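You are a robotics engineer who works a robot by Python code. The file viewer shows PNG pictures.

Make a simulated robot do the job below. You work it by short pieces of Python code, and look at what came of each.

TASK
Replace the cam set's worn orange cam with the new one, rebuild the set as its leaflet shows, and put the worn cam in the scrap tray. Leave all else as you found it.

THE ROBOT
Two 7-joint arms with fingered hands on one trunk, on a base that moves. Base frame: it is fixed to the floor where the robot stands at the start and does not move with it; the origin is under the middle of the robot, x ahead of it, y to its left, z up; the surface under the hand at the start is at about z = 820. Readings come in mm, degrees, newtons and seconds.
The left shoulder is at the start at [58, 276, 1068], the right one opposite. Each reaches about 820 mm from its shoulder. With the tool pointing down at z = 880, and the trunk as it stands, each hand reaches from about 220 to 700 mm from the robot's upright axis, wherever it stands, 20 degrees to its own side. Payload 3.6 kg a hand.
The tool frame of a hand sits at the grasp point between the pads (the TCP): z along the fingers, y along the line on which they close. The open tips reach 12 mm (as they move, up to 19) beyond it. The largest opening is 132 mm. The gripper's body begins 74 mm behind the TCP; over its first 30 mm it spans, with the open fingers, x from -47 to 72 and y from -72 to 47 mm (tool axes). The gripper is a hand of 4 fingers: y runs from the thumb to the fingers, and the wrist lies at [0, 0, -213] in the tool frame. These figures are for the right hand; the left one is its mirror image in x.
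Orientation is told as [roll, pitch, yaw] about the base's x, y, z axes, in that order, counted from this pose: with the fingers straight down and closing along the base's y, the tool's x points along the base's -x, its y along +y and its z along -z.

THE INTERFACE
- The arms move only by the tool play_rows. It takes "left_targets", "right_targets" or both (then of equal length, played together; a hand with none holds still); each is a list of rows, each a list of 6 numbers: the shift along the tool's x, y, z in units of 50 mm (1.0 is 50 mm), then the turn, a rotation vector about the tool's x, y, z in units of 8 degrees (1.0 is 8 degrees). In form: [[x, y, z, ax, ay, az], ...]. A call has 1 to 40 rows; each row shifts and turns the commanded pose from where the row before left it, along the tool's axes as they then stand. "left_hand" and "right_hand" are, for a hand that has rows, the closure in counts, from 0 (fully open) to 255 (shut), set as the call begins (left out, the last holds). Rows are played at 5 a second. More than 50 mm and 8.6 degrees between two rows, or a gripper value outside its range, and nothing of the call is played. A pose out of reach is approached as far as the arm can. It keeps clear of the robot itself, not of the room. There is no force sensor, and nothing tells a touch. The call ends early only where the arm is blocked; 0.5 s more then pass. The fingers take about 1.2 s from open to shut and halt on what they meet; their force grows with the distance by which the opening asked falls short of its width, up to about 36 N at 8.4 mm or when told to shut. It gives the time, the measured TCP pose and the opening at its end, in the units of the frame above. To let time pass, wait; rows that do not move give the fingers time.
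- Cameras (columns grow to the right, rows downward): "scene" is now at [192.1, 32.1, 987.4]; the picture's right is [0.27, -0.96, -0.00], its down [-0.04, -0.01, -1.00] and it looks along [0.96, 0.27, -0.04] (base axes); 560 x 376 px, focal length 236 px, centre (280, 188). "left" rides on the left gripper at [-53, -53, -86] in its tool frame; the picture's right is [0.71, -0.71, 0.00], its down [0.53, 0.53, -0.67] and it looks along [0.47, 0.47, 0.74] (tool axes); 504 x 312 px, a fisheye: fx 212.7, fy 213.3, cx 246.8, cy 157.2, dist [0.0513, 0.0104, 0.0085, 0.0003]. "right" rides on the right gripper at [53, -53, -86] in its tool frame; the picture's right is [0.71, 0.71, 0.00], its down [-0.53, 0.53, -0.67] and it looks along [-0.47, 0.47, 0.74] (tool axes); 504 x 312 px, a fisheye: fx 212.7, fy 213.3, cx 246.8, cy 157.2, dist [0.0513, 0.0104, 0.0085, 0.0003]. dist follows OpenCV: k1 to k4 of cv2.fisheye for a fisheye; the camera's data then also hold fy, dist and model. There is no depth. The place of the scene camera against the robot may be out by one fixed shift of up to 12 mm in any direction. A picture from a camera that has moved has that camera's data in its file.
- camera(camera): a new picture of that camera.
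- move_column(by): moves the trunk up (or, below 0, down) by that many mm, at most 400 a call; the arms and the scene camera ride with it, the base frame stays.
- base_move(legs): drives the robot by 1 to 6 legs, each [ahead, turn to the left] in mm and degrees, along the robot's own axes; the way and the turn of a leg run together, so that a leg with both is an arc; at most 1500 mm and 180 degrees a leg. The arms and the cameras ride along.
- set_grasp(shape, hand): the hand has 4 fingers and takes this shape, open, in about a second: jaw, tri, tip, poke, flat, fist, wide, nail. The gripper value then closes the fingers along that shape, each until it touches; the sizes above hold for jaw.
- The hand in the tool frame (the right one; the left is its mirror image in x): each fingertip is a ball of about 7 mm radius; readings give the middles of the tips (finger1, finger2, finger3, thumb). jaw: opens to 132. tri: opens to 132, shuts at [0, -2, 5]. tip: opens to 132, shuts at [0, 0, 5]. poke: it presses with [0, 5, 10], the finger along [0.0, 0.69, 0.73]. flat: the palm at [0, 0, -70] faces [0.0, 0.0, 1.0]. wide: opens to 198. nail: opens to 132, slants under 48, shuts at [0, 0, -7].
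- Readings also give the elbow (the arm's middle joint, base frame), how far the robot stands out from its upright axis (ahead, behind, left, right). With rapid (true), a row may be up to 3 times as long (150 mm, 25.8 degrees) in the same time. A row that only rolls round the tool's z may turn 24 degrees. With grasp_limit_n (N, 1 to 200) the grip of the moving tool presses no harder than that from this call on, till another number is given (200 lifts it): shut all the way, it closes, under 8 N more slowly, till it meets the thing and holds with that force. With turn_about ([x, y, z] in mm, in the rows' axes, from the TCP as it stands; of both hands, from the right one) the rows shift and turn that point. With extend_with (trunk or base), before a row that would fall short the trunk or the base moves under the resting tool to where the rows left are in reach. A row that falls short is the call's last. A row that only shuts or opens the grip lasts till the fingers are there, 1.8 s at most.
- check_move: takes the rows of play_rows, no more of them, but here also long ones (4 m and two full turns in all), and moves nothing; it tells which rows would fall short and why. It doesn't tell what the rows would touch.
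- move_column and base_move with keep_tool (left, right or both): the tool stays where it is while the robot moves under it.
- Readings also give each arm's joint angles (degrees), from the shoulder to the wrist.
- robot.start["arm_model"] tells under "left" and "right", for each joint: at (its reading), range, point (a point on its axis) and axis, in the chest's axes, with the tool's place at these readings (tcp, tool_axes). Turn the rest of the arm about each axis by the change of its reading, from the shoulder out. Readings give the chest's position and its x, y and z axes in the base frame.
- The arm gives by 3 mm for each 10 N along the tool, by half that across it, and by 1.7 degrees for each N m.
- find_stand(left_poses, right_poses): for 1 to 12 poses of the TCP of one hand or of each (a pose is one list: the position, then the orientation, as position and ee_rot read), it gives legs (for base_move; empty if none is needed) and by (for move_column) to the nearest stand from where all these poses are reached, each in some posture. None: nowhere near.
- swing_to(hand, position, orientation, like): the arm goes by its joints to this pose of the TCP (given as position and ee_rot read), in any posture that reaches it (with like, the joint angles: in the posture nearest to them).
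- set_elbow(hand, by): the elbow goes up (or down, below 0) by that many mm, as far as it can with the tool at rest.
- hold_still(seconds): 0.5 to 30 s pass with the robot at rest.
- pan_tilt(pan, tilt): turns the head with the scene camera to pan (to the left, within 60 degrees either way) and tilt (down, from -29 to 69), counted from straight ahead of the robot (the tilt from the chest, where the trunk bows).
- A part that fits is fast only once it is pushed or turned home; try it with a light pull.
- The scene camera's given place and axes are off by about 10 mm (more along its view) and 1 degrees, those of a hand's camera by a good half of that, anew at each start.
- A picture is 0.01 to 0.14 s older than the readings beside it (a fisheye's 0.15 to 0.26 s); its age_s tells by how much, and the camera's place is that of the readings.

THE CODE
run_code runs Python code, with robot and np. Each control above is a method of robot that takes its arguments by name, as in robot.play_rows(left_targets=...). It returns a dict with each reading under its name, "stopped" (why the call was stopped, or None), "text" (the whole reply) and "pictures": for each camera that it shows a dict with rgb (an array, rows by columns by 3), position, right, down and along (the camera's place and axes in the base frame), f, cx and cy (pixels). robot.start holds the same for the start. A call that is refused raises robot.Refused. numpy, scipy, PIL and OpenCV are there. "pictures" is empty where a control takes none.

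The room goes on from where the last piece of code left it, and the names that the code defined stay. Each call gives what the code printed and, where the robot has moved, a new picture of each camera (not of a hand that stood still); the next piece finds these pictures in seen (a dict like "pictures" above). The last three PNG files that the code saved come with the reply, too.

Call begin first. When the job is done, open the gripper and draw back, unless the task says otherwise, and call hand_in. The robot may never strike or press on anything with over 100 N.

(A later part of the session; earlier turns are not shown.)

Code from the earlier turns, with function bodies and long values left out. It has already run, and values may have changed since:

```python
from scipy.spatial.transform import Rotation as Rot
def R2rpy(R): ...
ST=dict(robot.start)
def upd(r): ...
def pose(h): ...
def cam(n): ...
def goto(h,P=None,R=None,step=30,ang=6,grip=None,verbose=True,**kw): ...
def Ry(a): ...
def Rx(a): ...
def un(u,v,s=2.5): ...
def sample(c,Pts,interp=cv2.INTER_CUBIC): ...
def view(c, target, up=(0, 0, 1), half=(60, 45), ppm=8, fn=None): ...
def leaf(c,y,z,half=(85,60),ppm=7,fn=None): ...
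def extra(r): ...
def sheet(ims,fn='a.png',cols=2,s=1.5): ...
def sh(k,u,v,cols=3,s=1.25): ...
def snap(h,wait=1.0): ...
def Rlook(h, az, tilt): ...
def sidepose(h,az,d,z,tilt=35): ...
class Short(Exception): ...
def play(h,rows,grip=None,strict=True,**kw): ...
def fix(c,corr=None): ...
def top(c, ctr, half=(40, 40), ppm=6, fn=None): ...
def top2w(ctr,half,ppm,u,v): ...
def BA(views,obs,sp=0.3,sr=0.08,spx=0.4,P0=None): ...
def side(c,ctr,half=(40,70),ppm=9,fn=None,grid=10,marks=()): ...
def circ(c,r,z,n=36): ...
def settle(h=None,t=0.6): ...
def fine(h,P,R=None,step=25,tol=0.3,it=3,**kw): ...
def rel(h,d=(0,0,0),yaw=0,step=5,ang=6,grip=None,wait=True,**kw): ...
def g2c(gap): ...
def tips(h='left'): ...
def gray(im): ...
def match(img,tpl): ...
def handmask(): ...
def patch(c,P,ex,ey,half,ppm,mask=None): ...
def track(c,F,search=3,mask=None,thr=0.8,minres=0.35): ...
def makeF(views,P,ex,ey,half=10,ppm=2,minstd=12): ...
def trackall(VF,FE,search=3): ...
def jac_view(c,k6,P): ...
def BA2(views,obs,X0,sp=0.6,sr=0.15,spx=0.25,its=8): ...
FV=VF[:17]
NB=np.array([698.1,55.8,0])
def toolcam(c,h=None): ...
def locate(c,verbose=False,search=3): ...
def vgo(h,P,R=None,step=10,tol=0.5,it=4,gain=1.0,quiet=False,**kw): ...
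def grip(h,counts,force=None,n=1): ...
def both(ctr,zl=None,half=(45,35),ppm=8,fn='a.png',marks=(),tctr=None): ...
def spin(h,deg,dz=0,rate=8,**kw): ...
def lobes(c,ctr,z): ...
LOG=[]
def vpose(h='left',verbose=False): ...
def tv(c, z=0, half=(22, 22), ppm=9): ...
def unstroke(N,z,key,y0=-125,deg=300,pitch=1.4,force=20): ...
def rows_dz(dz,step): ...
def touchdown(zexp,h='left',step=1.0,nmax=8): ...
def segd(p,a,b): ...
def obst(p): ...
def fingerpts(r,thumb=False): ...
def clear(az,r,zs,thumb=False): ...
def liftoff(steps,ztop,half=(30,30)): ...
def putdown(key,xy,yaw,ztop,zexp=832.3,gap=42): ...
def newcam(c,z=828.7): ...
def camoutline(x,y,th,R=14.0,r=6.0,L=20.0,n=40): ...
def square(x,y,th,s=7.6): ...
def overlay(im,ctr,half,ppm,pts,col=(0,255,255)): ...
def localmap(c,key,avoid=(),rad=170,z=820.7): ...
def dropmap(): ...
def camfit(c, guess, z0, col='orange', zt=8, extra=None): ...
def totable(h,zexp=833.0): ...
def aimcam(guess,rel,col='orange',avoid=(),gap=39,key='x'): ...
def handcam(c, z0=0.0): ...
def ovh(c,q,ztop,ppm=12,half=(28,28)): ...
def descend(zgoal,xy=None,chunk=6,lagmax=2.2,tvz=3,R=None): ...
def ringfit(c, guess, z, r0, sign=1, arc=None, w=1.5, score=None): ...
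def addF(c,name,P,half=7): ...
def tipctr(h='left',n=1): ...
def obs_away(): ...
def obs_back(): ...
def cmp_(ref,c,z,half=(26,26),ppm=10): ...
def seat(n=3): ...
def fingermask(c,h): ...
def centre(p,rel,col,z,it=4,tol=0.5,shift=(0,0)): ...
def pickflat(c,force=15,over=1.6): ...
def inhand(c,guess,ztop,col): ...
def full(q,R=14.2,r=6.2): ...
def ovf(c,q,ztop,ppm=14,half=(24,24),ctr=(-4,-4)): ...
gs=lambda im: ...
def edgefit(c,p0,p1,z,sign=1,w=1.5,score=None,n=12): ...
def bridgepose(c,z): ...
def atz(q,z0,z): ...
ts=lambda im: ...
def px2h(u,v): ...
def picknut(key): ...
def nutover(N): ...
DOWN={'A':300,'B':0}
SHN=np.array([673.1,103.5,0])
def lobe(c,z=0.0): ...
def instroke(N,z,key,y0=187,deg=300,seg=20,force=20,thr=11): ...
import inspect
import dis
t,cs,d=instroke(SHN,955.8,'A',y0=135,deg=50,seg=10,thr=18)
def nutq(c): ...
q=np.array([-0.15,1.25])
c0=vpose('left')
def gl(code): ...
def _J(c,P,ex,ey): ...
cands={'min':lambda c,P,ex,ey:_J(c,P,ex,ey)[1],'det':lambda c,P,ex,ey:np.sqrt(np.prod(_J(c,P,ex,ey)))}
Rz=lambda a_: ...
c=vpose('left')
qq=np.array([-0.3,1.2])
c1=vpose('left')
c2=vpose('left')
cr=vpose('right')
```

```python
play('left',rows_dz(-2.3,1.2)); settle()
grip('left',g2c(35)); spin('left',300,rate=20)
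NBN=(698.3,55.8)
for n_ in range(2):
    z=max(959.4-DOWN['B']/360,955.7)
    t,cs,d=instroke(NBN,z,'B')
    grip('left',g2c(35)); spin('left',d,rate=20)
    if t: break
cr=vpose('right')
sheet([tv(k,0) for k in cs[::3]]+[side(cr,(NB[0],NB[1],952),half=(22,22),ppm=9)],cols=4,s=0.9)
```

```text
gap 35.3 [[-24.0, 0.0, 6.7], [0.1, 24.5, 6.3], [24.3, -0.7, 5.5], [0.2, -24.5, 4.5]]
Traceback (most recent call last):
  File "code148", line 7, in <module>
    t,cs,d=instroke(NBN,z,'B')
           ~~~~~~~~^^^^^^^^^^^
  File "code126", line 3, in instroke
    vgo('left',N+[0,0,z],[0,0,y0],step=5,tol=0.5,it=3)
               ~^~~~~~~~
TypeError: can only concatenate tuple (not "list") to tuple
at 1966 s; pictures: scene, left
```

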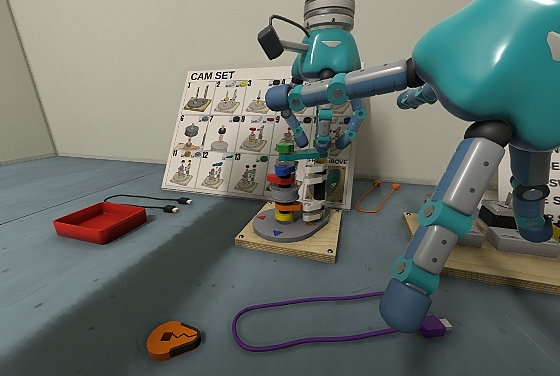

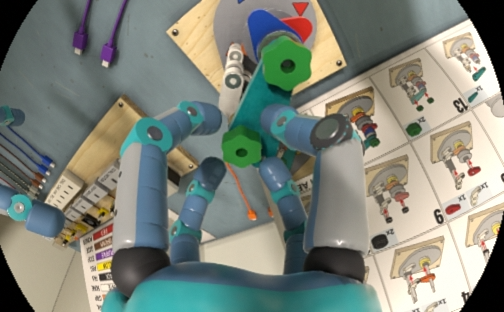

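```python
print(SHN,NB)
NBN=np.array([698.3,55.8,0.0])
for n_ in range(2):
    z=max(959.4-DOWN['B']/360,955.7)
    t,cs,d=instroke(NBN,z,'B')
    grip('left',g2c(35)); spin('left',d,rate=20)
    if t: break
cr=vpose('right')
sheet([tv(k,0) for k in cs[::3]]+[side(cr,(NB[0],NB[1],952),half=(22,22),ppm=9)],cols=4,s=0.9)
```

```text
[673.1 103.5   0. ] [698.1  55.8   0. ]
left vgo [698.3  55.9 957.9] [  -0.3   -0.  -173.2] err [-0.   0.1 -0.6] n 41 gap 35.3 it 3
gap 20.8 [[-15.0, -0.3, 3.9], [0.1, 15.9, 4.4], [14.4, -0.2, 4.1], [0.1, -15.4, 4.7]]
down 600 l0 -0.9 [(-1.0, 957.4), (3.0, 957.4), (4.0, 957.5), (2.0, 957.5), (2.0, 957.6), (1.0, 957.4), (2.0, 957.2), (0.0, 957.6), (-1.0, 957.8), (-1.0, 957.7), (0.0, 957.7), (-3.0, 957.5), (0.0, 957.5), (-3.0, 957.2), (-1.0, 957.0)]
gap 34.9 [[-23.3, -0.5, 5.1], [0.1, 23.8, 5.9], [23.5, 0.2, 4.6], [0.2, -23.5, 5.0]]
left vgo [698.6  56.1 957.7] [   0.3    0.  -172.8] err [0.3 0.3 0. ] n 41 gap 34.9 it 3
gap 19.0 [[-15.7, -0.6, 4.9], [0.0, 16.1, 4.8], [15.6, 0.1, 4.9], [-0.4, -14.3, 4.9]]
down 900 l0 -3.0 [(1.0, 957.2), (4.0, 957.2), (5.0, 957.3), (4.0, 957.1), (5.0, 957.0), (6.0, 957.0), (4.0, 957.3), (3.0, 957.1), (1.0, 957.1), (1.0, 956.9), (2.0, 957.0), (-1.0, 956.8), (1.0, 956.8), (1.0, 956.2), (3.0, 956.4)]
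gap 35.2 [[-24.1, 0.9, 5.4], [-0.3, 23.9, 5.2], [24.0, -0.1, 4.4], [0.0, -24.1, 4.6]]
at 2048 s; pictures: scene, left, a.png
```

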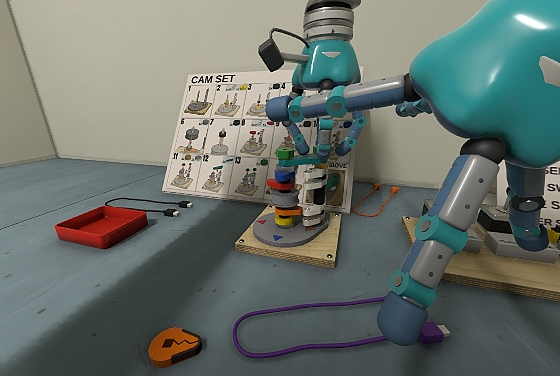

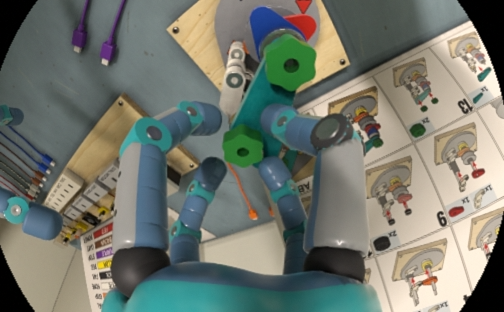

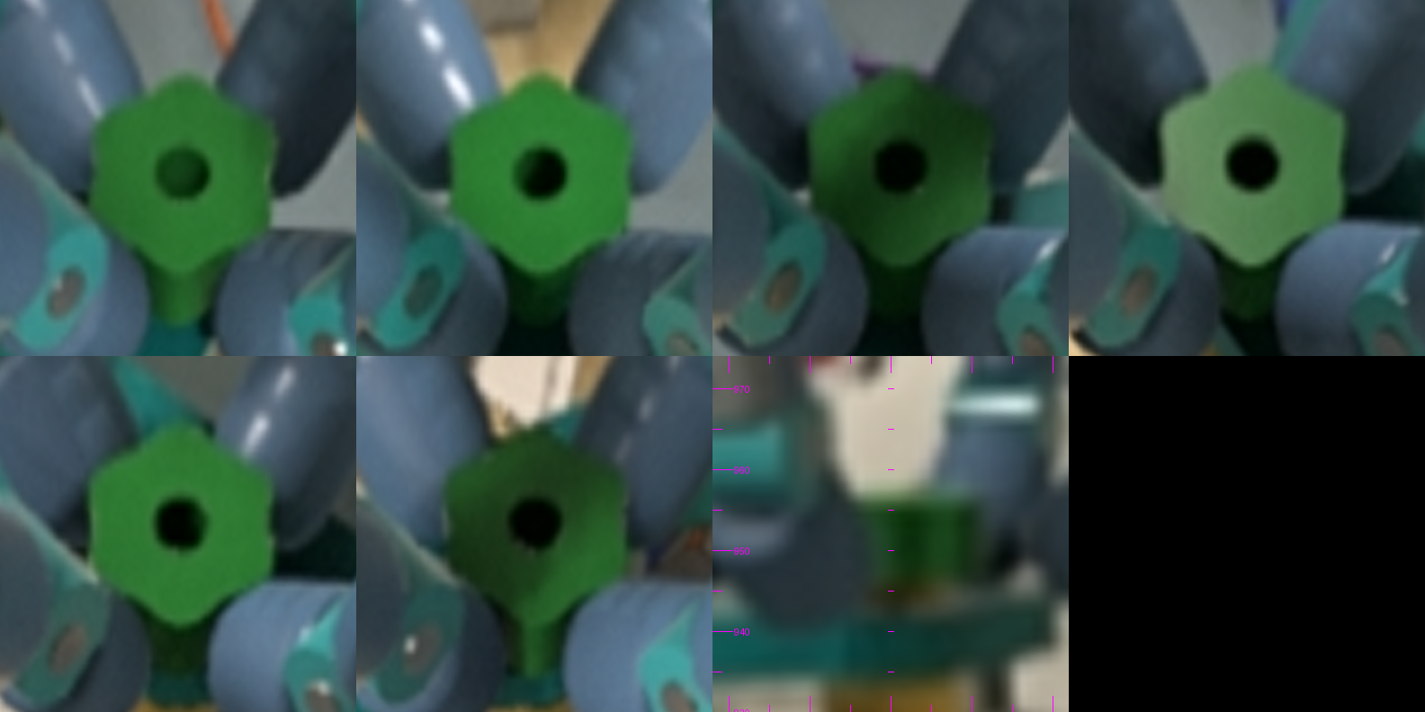

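```python
for n_ in range(3):
    z=max(959.4-DOWN['B']/360,956.0)
    t,cs,d=instroke(NBN,z,'B')
    grip('left',g2c(35))
    c1=vpose('left'); print('after open',lobe(c1)[0],R2rpy(c1['vR']))
    if t: break
    spin('left',d,rate=20)
print(t,d,DOWN)
cr=vpose('right')
sheet([tv(k,0) for k in cs[-6:]]+[tv(c1,0),side(cr,(NB[0],NB[1],952),half=(22,22),ppm=9)],cols=4,s=0.9)
```

```text
left vgo [698.6  56.  957.2] [  -0.1    0.  -173.1] err [0.3 0.2 0.3] n 39 gap 35.7 it 3
gap 20.7 [[-15.9, -0.1, 4.7], [0.2, 14.6, 4.0], [15.0, 0.1, 5.2], [-0.5, -15.6, 3.7]]
down 1200 l0 1.8 [(-2.0, 956.2), (2.0, 956.3), (1.0, 956.3), (1.0, 956.6), (0.0, 956.7), (1.0, 956.4), (0.0, 956.7), (-1.0, 956.8), (-2.0, 956.5), (-2.0, 956.4), (-2.0, 956.4), (-4.0, 956.2), (-2.0, 956.3), (-2.0, 956.1), (1.0, 956.2)]
gap 36.3 [[-24.1, 0.2, 4.7], [0.0, 23.2, 5.1], [25.0, 0.8, 4.9], [0.1, -23.7, 5.1]]
after open 0.2940421829005686 [  -0.1   -0.  -113.1]
left vgo [698.2  55.8 955.9] [  -0.1   -0.1 -172.9] err [-0.1 -0.  -0.2] n 38 gap 36.3 it 1
gap 21.8 [[-15.6, -0.3, 4.8], [-0.5, 15.9, 4.0], [15.5, 0.3, 5.3], [-0.6, -16.2, 3.8]]
down 1440 l0 1.4 [(-1.0, 955.7), (1.0, 955.6), (3.0, 955.7), (2.0, 955.6), (2.0, 955.9), (3.0, 955.8), (4.0, 956.1), (4.0, 956.0), (5.0, 956.0), (7.0, 955.9), (9.0, 955.9), (14.0, 955.8)]
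gap 36.2 [[-24.2, 0.4, 4.7], [0.2, 23.5, 5.0], [24.8, 0.3, 5.5], [0.5, -24.1, 4.7]]
after open 12.435068460637964 [  0.    0.  -52.7]
True 240 {'A': 2230, 'B': 1440}
at 2114 s; pictures: scene, left, a.png
```

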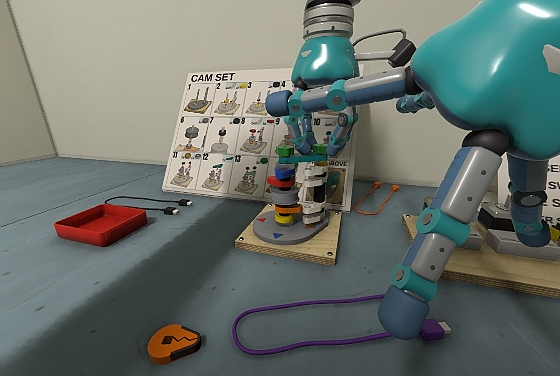

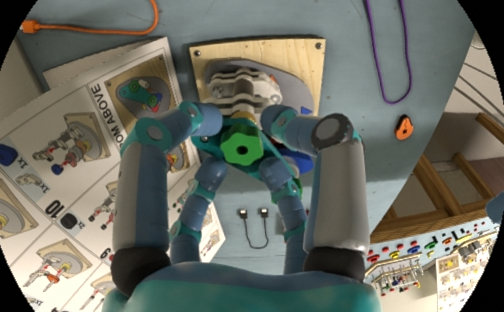

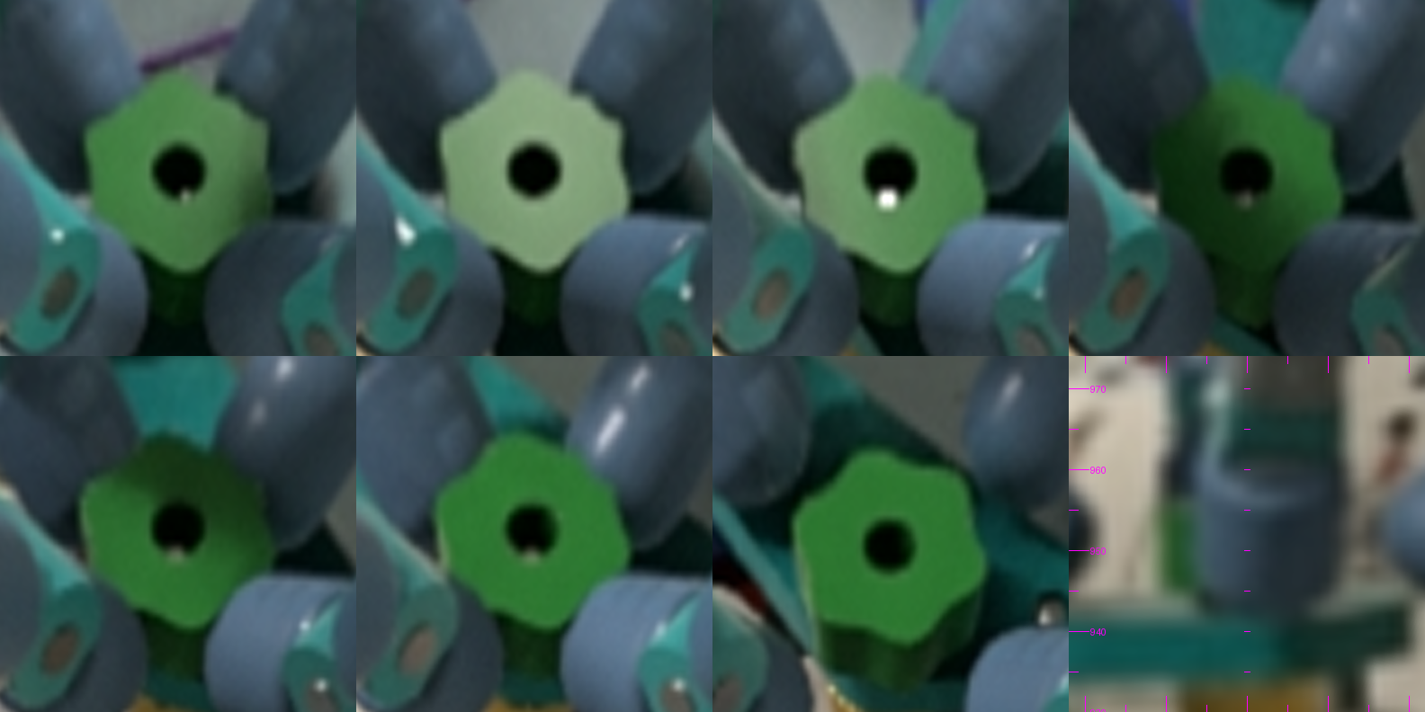

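```python
def yawnow(cur, c):
    y=R2rpy(c['vR'])[2]
    return cur+((y-cur+180)%360-180)
def absl(c): return (lobe(c)[0]+R2rpy(c['vR'])[2])%60
def snug(N,key,cur,z=955.9,tries=3,deg=120):
    c=vpose('left'); A=absl(c); cur=yawnow(cur,c); allims=[]
    for n in range(tries):
        y0=A-0+60*np.floor((187-A)/60)   # lobe phase ~0 in the hand
        spin('left',y0-cur,rate=20)
        d0=DOWN[key]
        t,cs,d=instroke(N,z,key,y0=y0,deg=deg,seg=10,thr=18)
        grip('left',g2c(35))
        c=vpose('left'); cur=yawnow(y0-d,c); A2=absl(c)
        lag=(lobe(c)[0]-0+15)%60-15
        print('hand',d,'lag %.0f'%lag,'nut advanced ~%.0f'%(d-lag),'abs %.1f -> %.1f'%(A,A2))
        allims+= [tv(cs[0],0),tv(cs[len(cs)//2],0),tv(cs[-1],0),tv(c,0)]
        A=A2
        if t and d-lag<9: break
    sheet(allims,cols=4,s=0.8)
    return cur
cur=snug(NBN,'B',-53)
print(cur)
```

```text
left vgo [697.9  55.7 955.3] [ -0.1  -0.  139.8] err [-0.4 -0.1 -0.6] n 25 gap 36.2 it 1
gap 14.7 [[-9.9, -0.1, 3.8], [-0.8, 12.0, 4.5], [14.2, -0.6, 4.2], [-0.1, -11.5, 3.6]]
down 1560 l0 28.4 [(-2.0, 954.9), (-2.0, 954.9), (-3.0, 954.9), (-3.0, 955.2), (-4.0, 955.3), (0.0, 955.5), (9.0, 955.9), (3.0, 955.4), (2.0, 955.0), (3.0, 955.9), (-4.0, 955.8), (-12.0, 956.0)]
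gap 35.1 [[-23.9, 0.2, 5.0], [-0.3, 24.2, 5.3], [25.3, 0.4, 5.3], [0.3, -24.5, 5.2]]
hand 120 lag -7 nut advanced ~127 abs 19.6 -> 12.3
left vgo [698.7  55.3 955.5] [ -0.1  -0.2 132.5] err [ 0.4 -0.5 -0.4] n 21 gap 35.4 it 3
gap 17.5 [[-14.1, -1.2, 3.9], [-0.1, 12.2, 5.8], [13.6, 0.5, 4.3], [-0.2, -14.1, 4.0]]
down 1580 l0 -5.1 [(13.0, 955.3), (24.0, 955.5)]
gap 36.3 [[-23.9, -0.6, 5.7], [-0.1, 23.6, 4.2], [24.7, -0.4, 4.3], [0.3, -23.8, 5.2]]
hand 20 lag 20 nut advanced ~0 abs 12.3 -> 12.1
112.38728132752317
at 2157 s; pictures: scene, left, a.png
```

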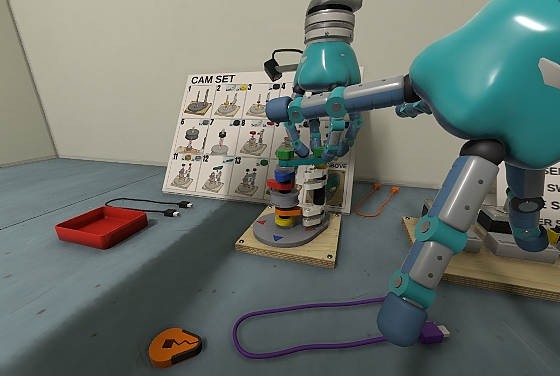

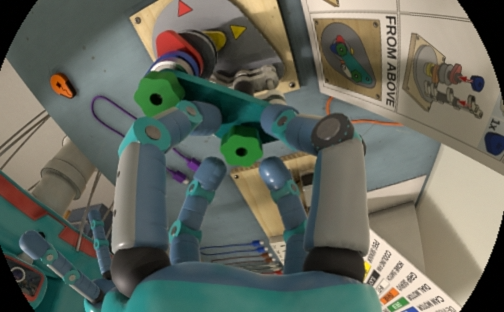

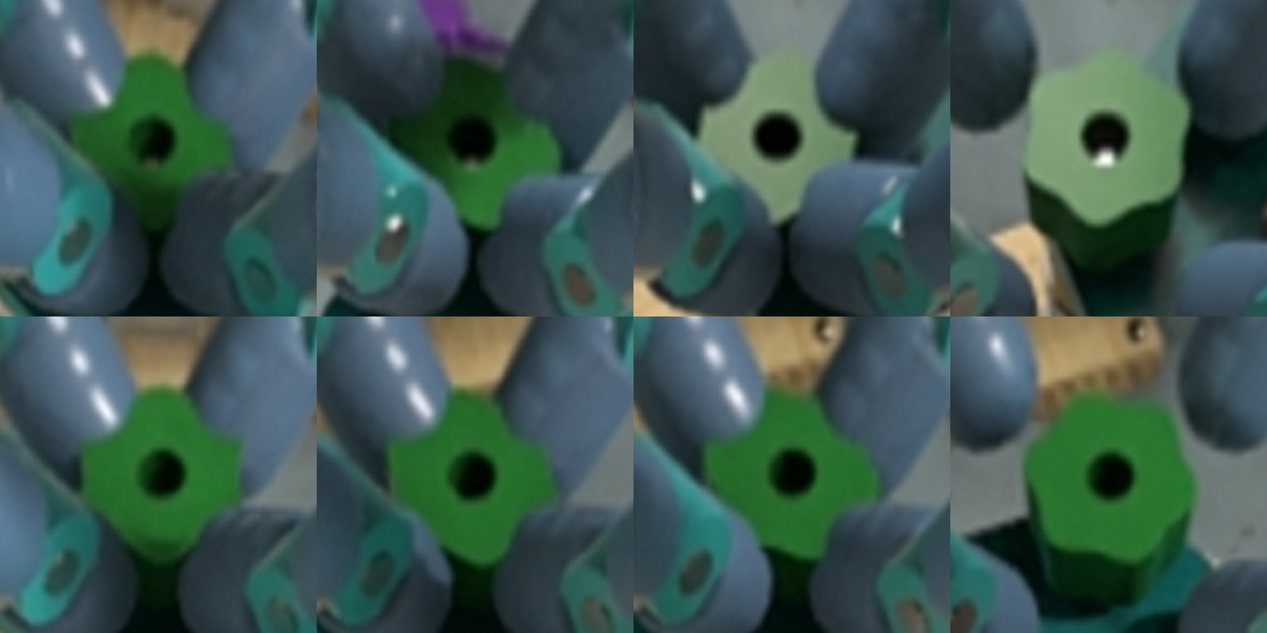

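```python
fr=[x for x in LOG[-26:] if x['h']=='left']
print([(round(R2rpy(x['vR'])[2])) for x in fr])
sheet([tv(x,0,half=(18,18),ppm=8) for x in fr],cols=6,s=0.9,fn='b.png')
play('left',rows_dz(30,6)); settle()
cr=vpose('right')
mid=(685.5,79.6,945)
sheet([side(cr,mid,half=(48,20),ppm=12),side(FV[15],mid,half=(48,20),ppm=12)],cols=1,s=1.2)
```

```text
[-53, 139, 140, 140, 130, 121, 111, 101, 91, 80, 70, 60, 50, 41, 30, 21, 20, 132, 133, 133, 133, 133, 123, 113, 112]
at 2160 s; pictures: scene, left, b.png, a.png
```

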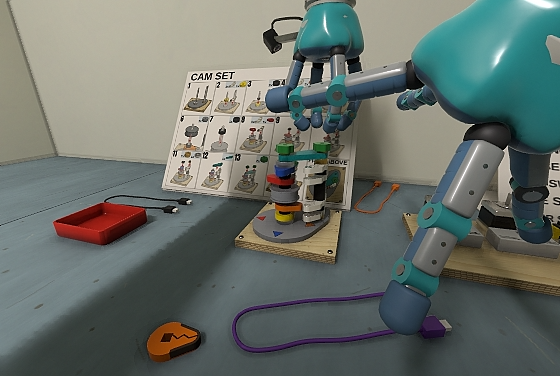

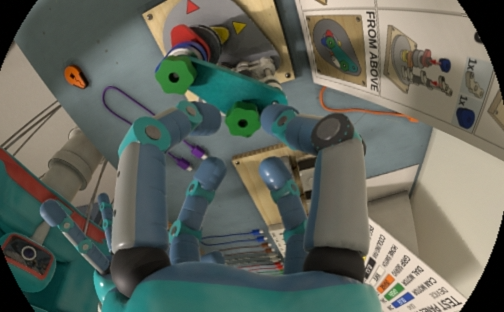

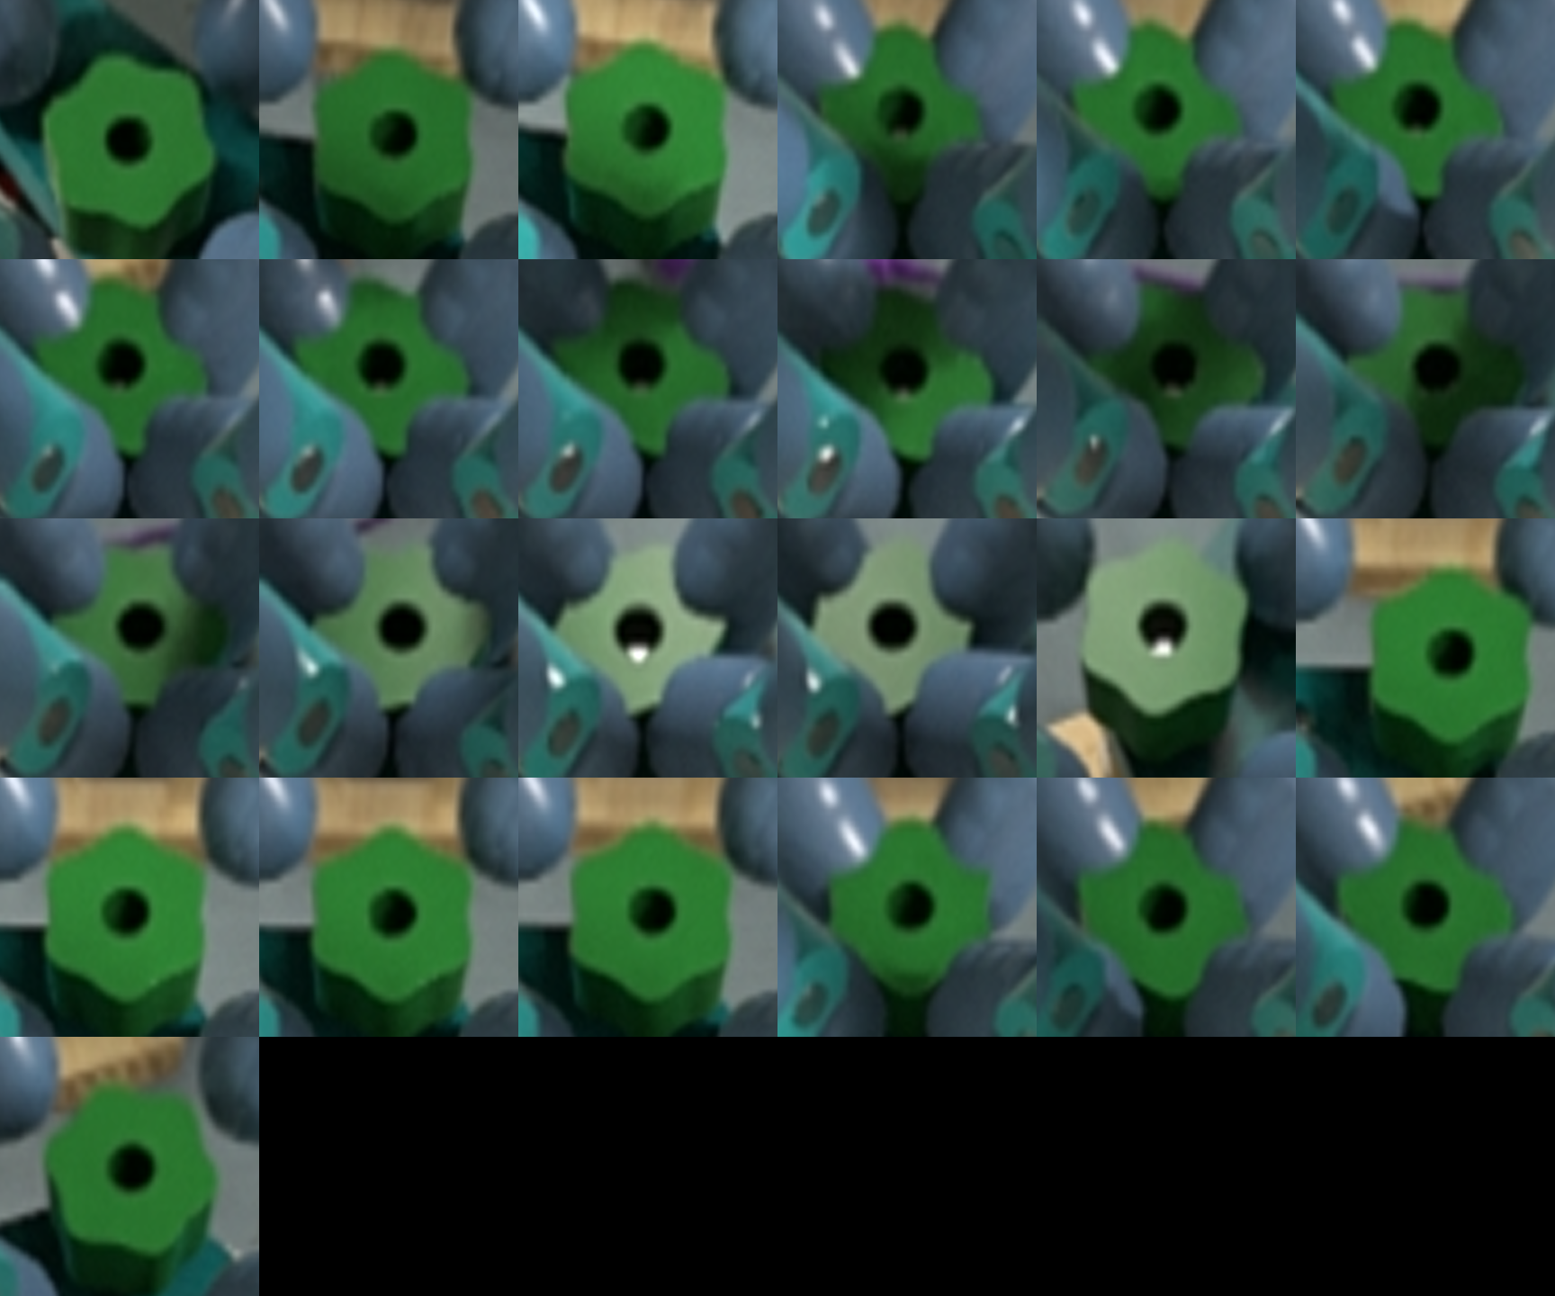

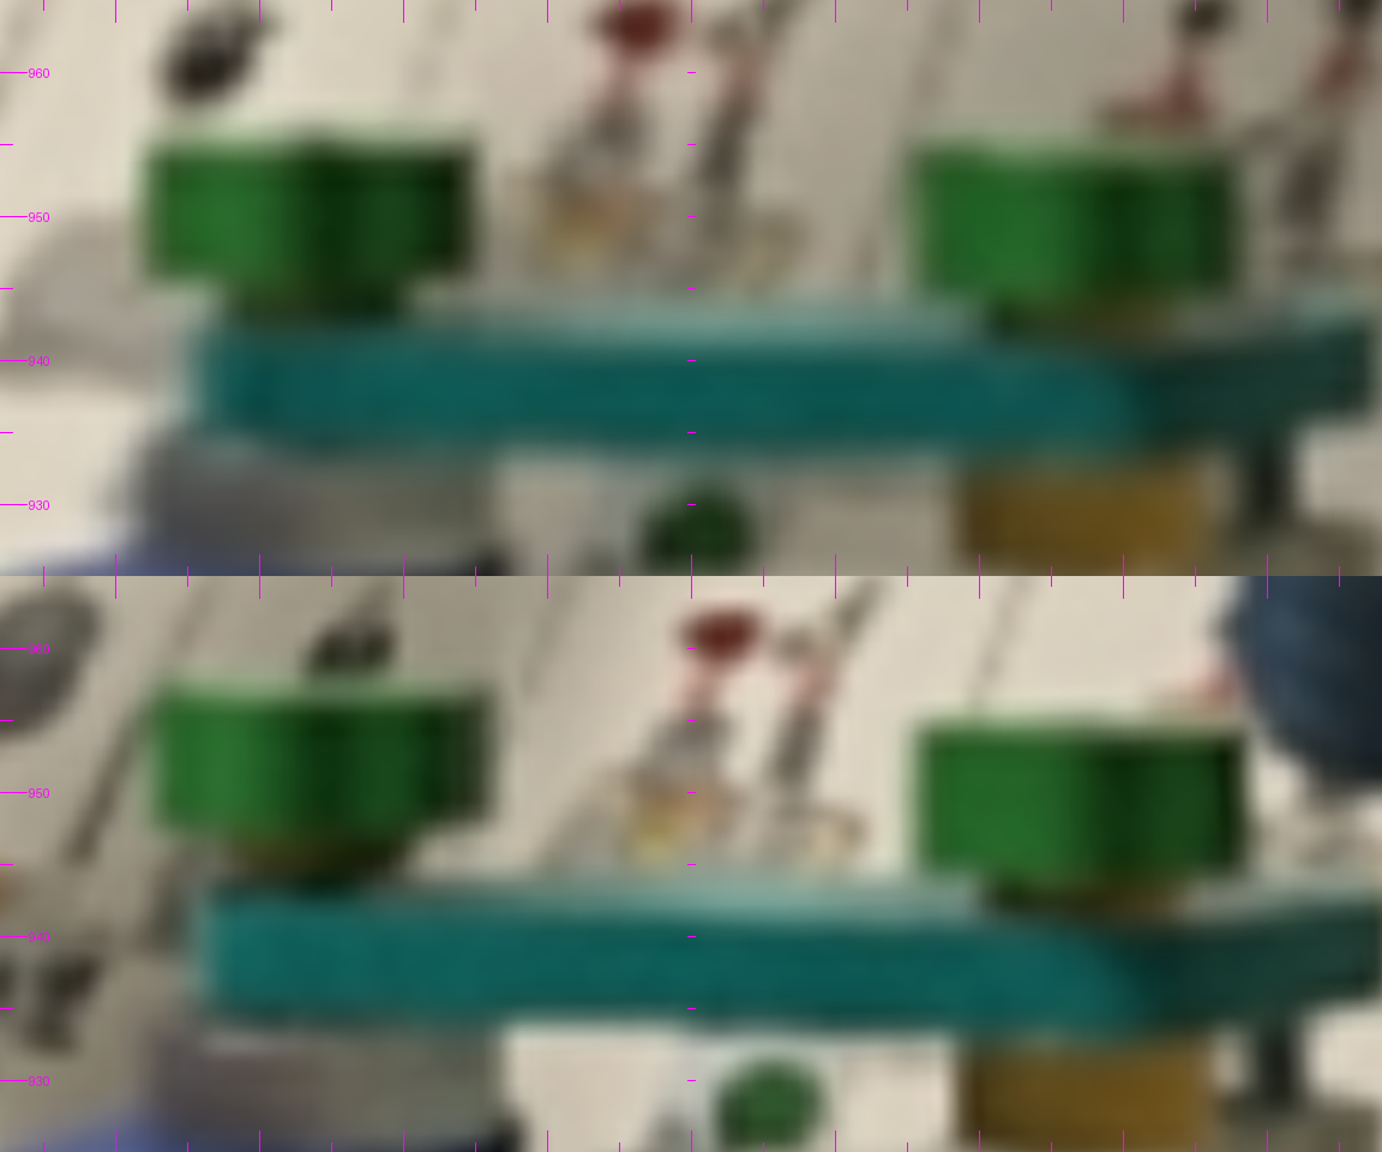

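```python
play('left',rows_dz(10,5)); settle()
spin('left',-132,rate=15)
obs_away()
print(pose('left')[0],R2rpy(pose('left')[1]))
goto('left',(580,170,995),(0,0,-20),step=20)
goto('left',(472,163,930),(0,0,-20),step=20,grip=g2c(64)); settle()
c=vpose('left'); print(c['vP'],c['n'])
p=camfit(c,(472,163,-65),820.7,'orange'); print(p)
sheet([top(c,(472,163,828.7),half=(45,45),ppm=8)],cols=1,s=1)
```

```text
[698.8  56.  994.9] [  0.1   0.3 -19.7]
left at [580.  169.4 996.8] [  0.1   0.  -20.1] err [ 0.  -0.6  1.8] 0.1 gap 36.3
left at [471.  163.6 930.5] [  0.1   0.  -20.1] err [-1.   0.6  0.5] 0.1 gap 63.9
[470.9 164.2 929.7] 0
camfit [476.58, 159.63, -74.23] grow 0.04 n 114 rms 0.07
[476.6 159.6 -74.2]
at 2173 s; pictures: scene, right, left, a.png
```

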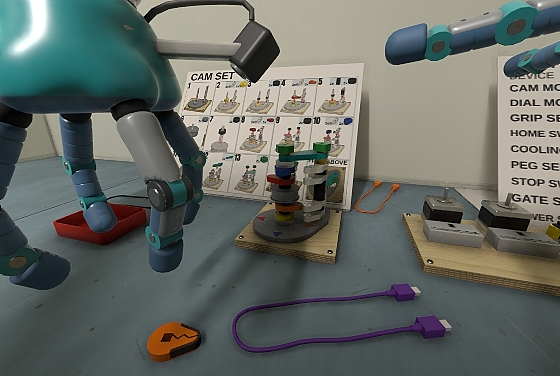

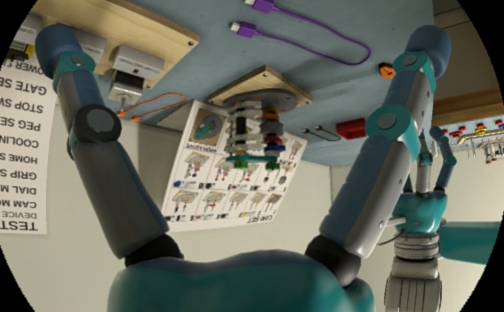

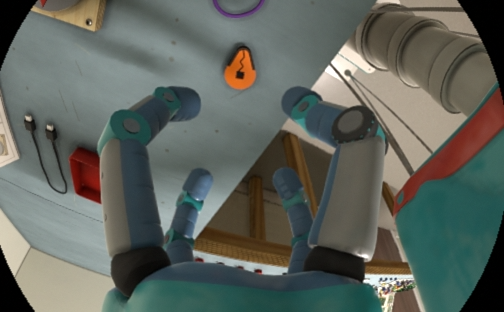

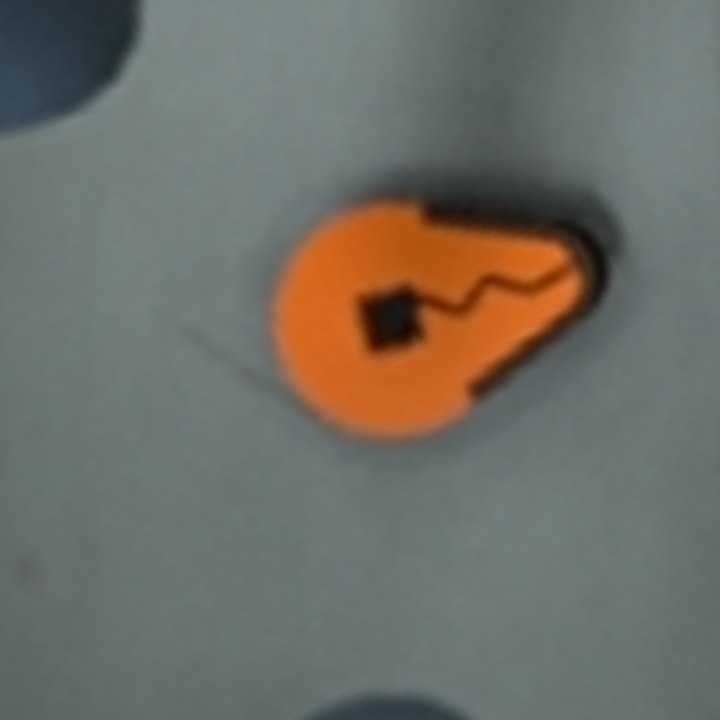

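```python
vgo('left',(p[0],p[1],870),(0,0,p[2]+45),step=12,it=1,tol=1.5,grip=g2c(46))
c=vpose('left'); p=camfit(c,p,820.7,'orange')
vgo('left',(p[0],p[1],848),(0,0,p[2]+45),step=6,it=2,tol=1.0)
c=vpose('left'); p=camfit(c,p,820.7,'orange'); print(c['vP'],R2rpy(c['vR']),ST['left_finger_gap'])
sheet([top(c,(p[0],p[1],828.7),half=(45,45),ppm=8)],cols=1,s=1)
```

```text
left vgo [478.  158.5 870.5] [  0.1  -0.1 -28.9] err [ 1.5 -1.1  0.5] n 0 gap 46.4 it 1
camfit [476.58, 158.84, -73.87] grow -0.06 n 113 rms 0.12
left vgo [475.9 159.  847.2] [ -0.1  -0.1 -28.9] err [-0.6  0.1 -0.8] n 0 gap 46.4 it 1
camfit [475.93, 157.72, -73.53] grow 0.01 n 114 rms 0.15
[475.9 159.  847.2] [ -0.1  -0.1 -28.9] 46.4
at 2179 s; pictures: scene, left, a.png
```

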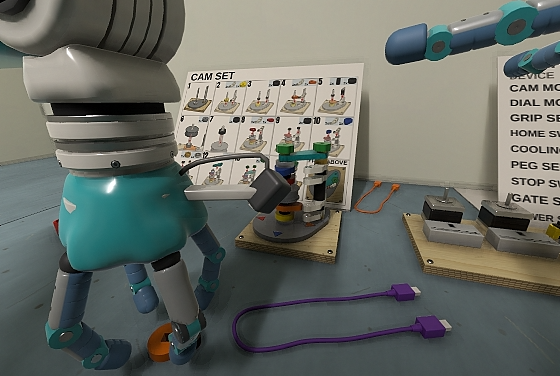

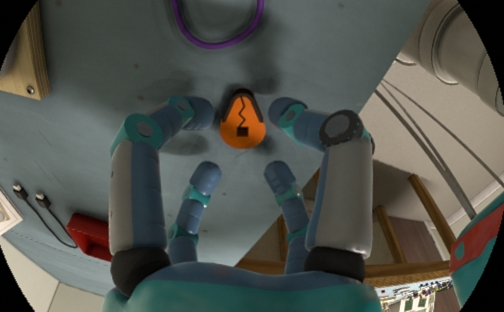

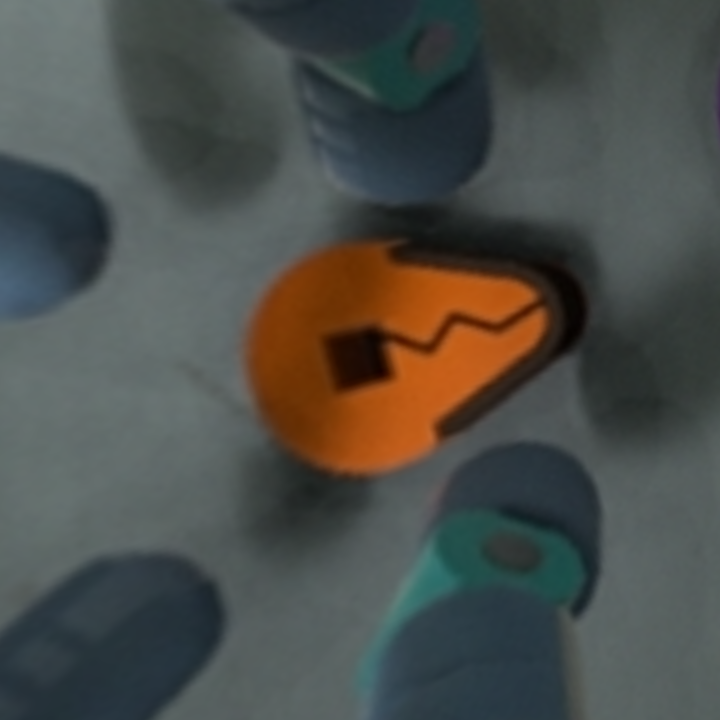

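```python
grip('left',g2c(40))
o_=centre(p,45,'orange',839)
print(type(o_))
c=vpose('left'); p=camfit(c,p,820.7,'orange'); print(c['vP'],c['tcp'])
o_=pickflat(c)
c=vpose('left'); print(c['vP'],ST['left_finger_gap'])
sheet([tv(c,3,half=(35,35),ppm=8)],cols=1,s=1)
```

```text
gap 38.6 [[-26.5, -0.4, 5.3], [-0.4, 27.0, 4.6], [26.5, -0.4, 5.1], [-0.5, -25.8, 5.9]]
camfit [475.84, 157.78, -73.95] grow 0.09 n 95 rms 0.15
  off [-0.1 -1.2 -8.6]
camfit [475.73, 157.79, -74.92] grow -0.11 n 85 rms 0.16
  off [ 0.5 -0.4 -1.9]
camfit [476.65, 158.73, -74.9] grow -0.13 n 83 rms 0.15
  off [ 0.5  0.9 -0.1]
camfit [475.03, 157.47, -74.95] grow -0.09 n 85 rms 0.14
  off [0.3 0.  0. ]
<class 'tuple'>
camfit [475.47, 157.56, -74.73] grow -0.02 n 85 rms 0.13
[474.7 157.4 839.6] [476.1 158.2 838.3]
down [476.9 156.6 833.3] [477.7 157.9 833.7]
gap 24.6 [[-20.7, 0.1, 4.5], [-0.1, 19.7, 4.9], [15.6, 0.0, 3.8], [0.9, -17.4, 4.5]]
[476.2 158.6 843.4] [[-7.5, 0.3, 6.7], [0.2, 5.9, 5.9], [6.9, -0.7, 5.8], [0.0, -5.4, 6.8]]
[476.2 158.6 843.4] 0.1
at 2198 s; pictures: scene, left, a.png
```

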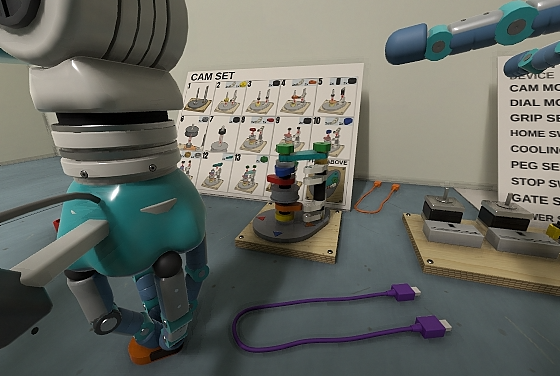

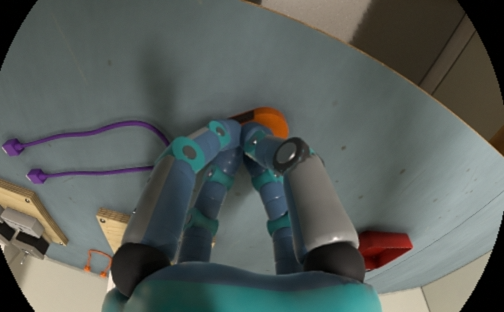

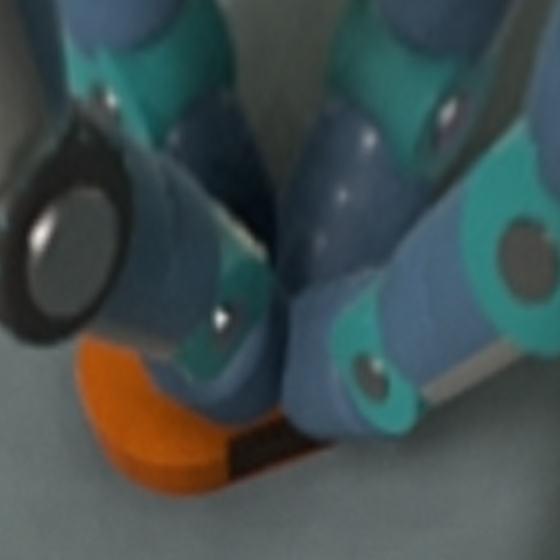

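```python
play('left',rows_dz(14,5)); settle()
grip('left',g2c(44))
c=vpose('left'); print(c['vP'],R2rpy(c['vR']),c['n'])
p=camfit(c,p,820.7,'orange')
sheet([top(c,(p[0],p[1],828.7),half=(45,45),ppm=8)],cols=1,s=1)
```

```text
gap 44.8 [[-28.4, 0.3, 5.3], [-0.2, 28.9, 5.3], [28.8, -0.1, 4.9], [0.1, -27.9, 5.0]]
[476.8 157.8 858.6] [   0.1    0.1 -120.2] 0
camfit [471.5, 171.31, -76.1] grow 0.07 n 73 rms 0.13
at 2202 s; pictures: scene, left, a.png
```

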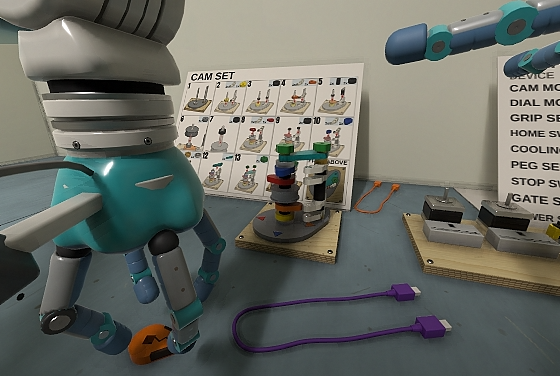

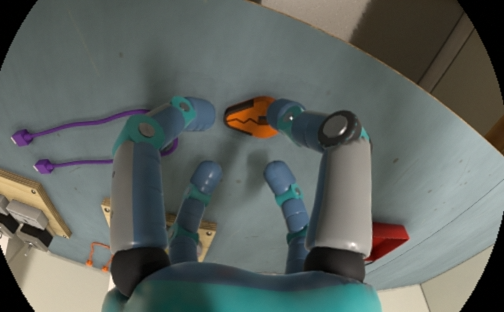

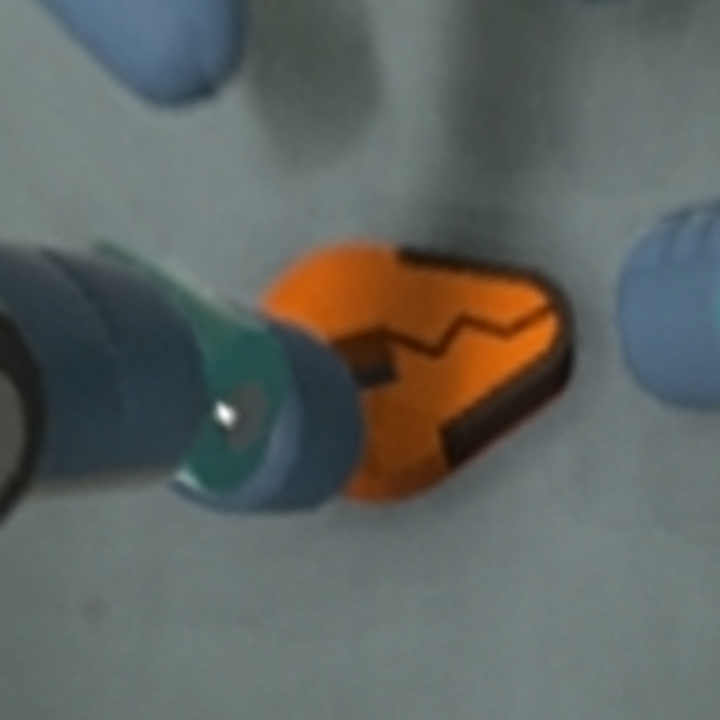

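```python
vgo('left',(p[0],p[1],852),(0,0,p[2]-45),step=6,it=2,tol=0.8,grip=g2c(40))
c=vpose('left'); p=camfit(c,p,820.7,'orange')
c,p_=centre(p,45,'orange',840)[:2]
print(type(c),type(p_))
zs=[]
for i in range(11):
    play('left',rows_dz(-1,1)); settle()
    zs.append((round(ST['left_position'][2],1), round(float(np.mean(np.array(ST['left_fingertips'])[:,2])),1)))
print(zs, pose('left')[0])
c=vpose('left'); p=camfit(c,p,820.7,'orange'); print(c['vP'],c['tcp'])
sheet([tv(c,4,half=(35,35),ppm=8)],cols=1,s=1)
```

```text
left vgo [471.6 171.1 851. ] [   0.    -0.1 -121.1] err [ 0.1 -0.2 -1. ] n 0 gap 39.1 it 2
camfit [470.66, 170.21, -77.52] grow 0.03 n 68 rms 0.09
camfit [470.58, 170.2, -77.71] grow 0.02 n 68 rms 0.09
  off [ -1.   -0.9 -10.8]
camfit [471.72, 171.07, -76.87] grow -0.04 n 85 rms 0.15
  off [ 0.8  0.5 -4.3]
camfit [470.91, 172.54, -77.58] grow -0.17 n 85 rms 0.16
  off [-0.9 -0.1  0.6]
camfit [470.51, 170.58, -76.83] grow -0.15 n 85 rms 0.16
  off [-0.3  0.4 -0.9]
<class 'numpy.ndarray'> <class 'dict'>
[(839.6, 5.3), (837.7, 5.3), (837.3, 5.3), (835.0, 5.3), (834.3, 5.3), (835.2, 5.3), (831.6, 5.4), (831.5, 4.9), (831.5, 4.9), (831.4, 4.8), (831.6, 5.0)] [472.2 171.3 831.6]
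camfit [471.16, 172.09, -77.29] grow -0.10 n 79 rms 0.16
[471.5 172.2 832.8] [472.2 171.3 831.6]
at 2228 s; pictures: scene, left, a.png
```

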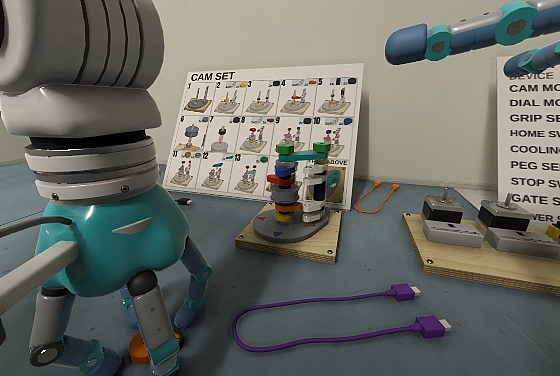

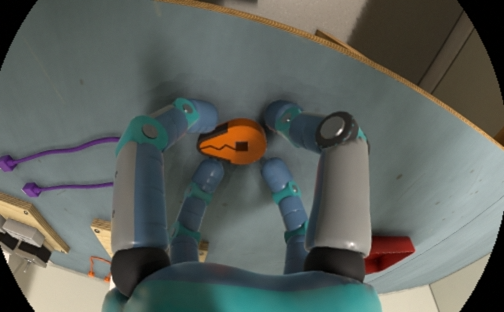

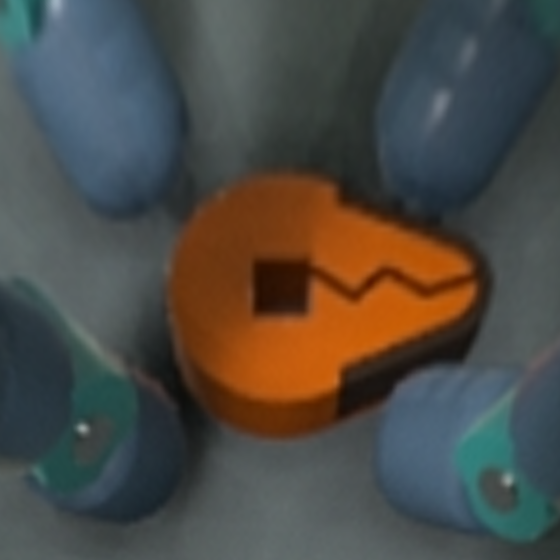

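```python
play('left',rows_dz(0.8,0.8)); settle()
grip('left',255,12)
c1=vpose('left'); print(c1['tcp'],ST['left_finger_gap'])
sheet([tv(c1,4,half=(35,35),ppm=8)],cols=1,s=1)
```

```text
gap 26.1 [[-23.3, -0.6, 4.8], [0.4, 18.2, 5.5], [16.6, 0.0, 4.0], [-0.2, -17.5, 5.3]]
[469.5 171.6 832.9] 26.1
at 2231 s; pictures: scene, left, a.png
```

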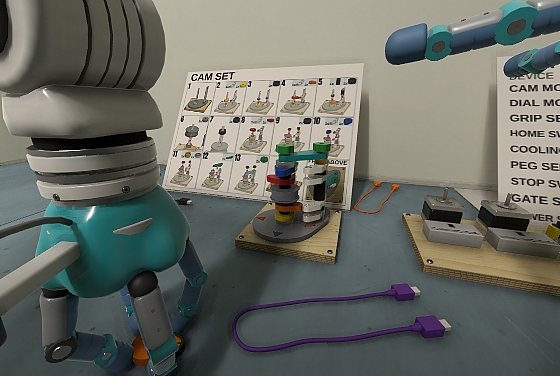

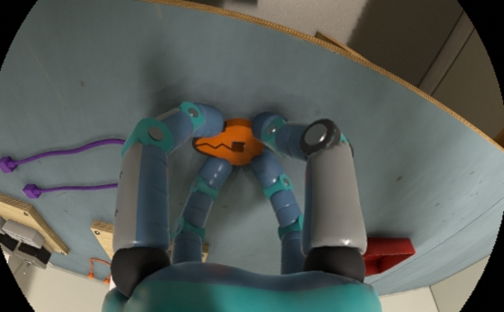

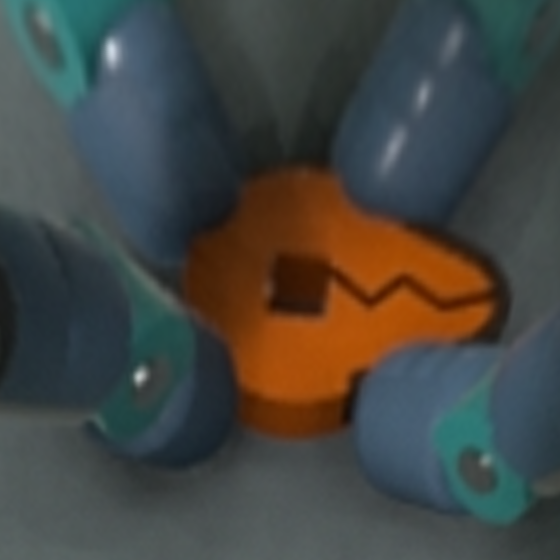

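```python
play('left',rows_dz(6,1.5)); settle()
c2=vpose('left'); print(c2['tcp'],ST['left_finger_gap'],ST['left_fingertips'])
upd(robot.hold_still(seconds=3))
c3=vpose('left'); print(c3['tcp'],ST['left_finger_gap'],ST['left_fingertips'])
sheet([tv(k,4,half=(35,35),ppm=7) for k in (c1,c2,c3)],cols=3,s=1)
```

```text
[471.3 171.5 835. ] 26.1 [[-23.3, -0.6, 4.8], [0.4, 18.2, 5.5], [16.6, 0.0, 4.0], [-0.2, -17.5, 5.3]]
[471.3 171.5 835. ] 25.7 [[-23.3, -0.6, 4.8], [0.4, 18.2, 5.5], [16.4, 0.7, 4.7], [-0.2, -17.5, 5.3]]
at 2236 s; pictures: scene, left, a.png
```

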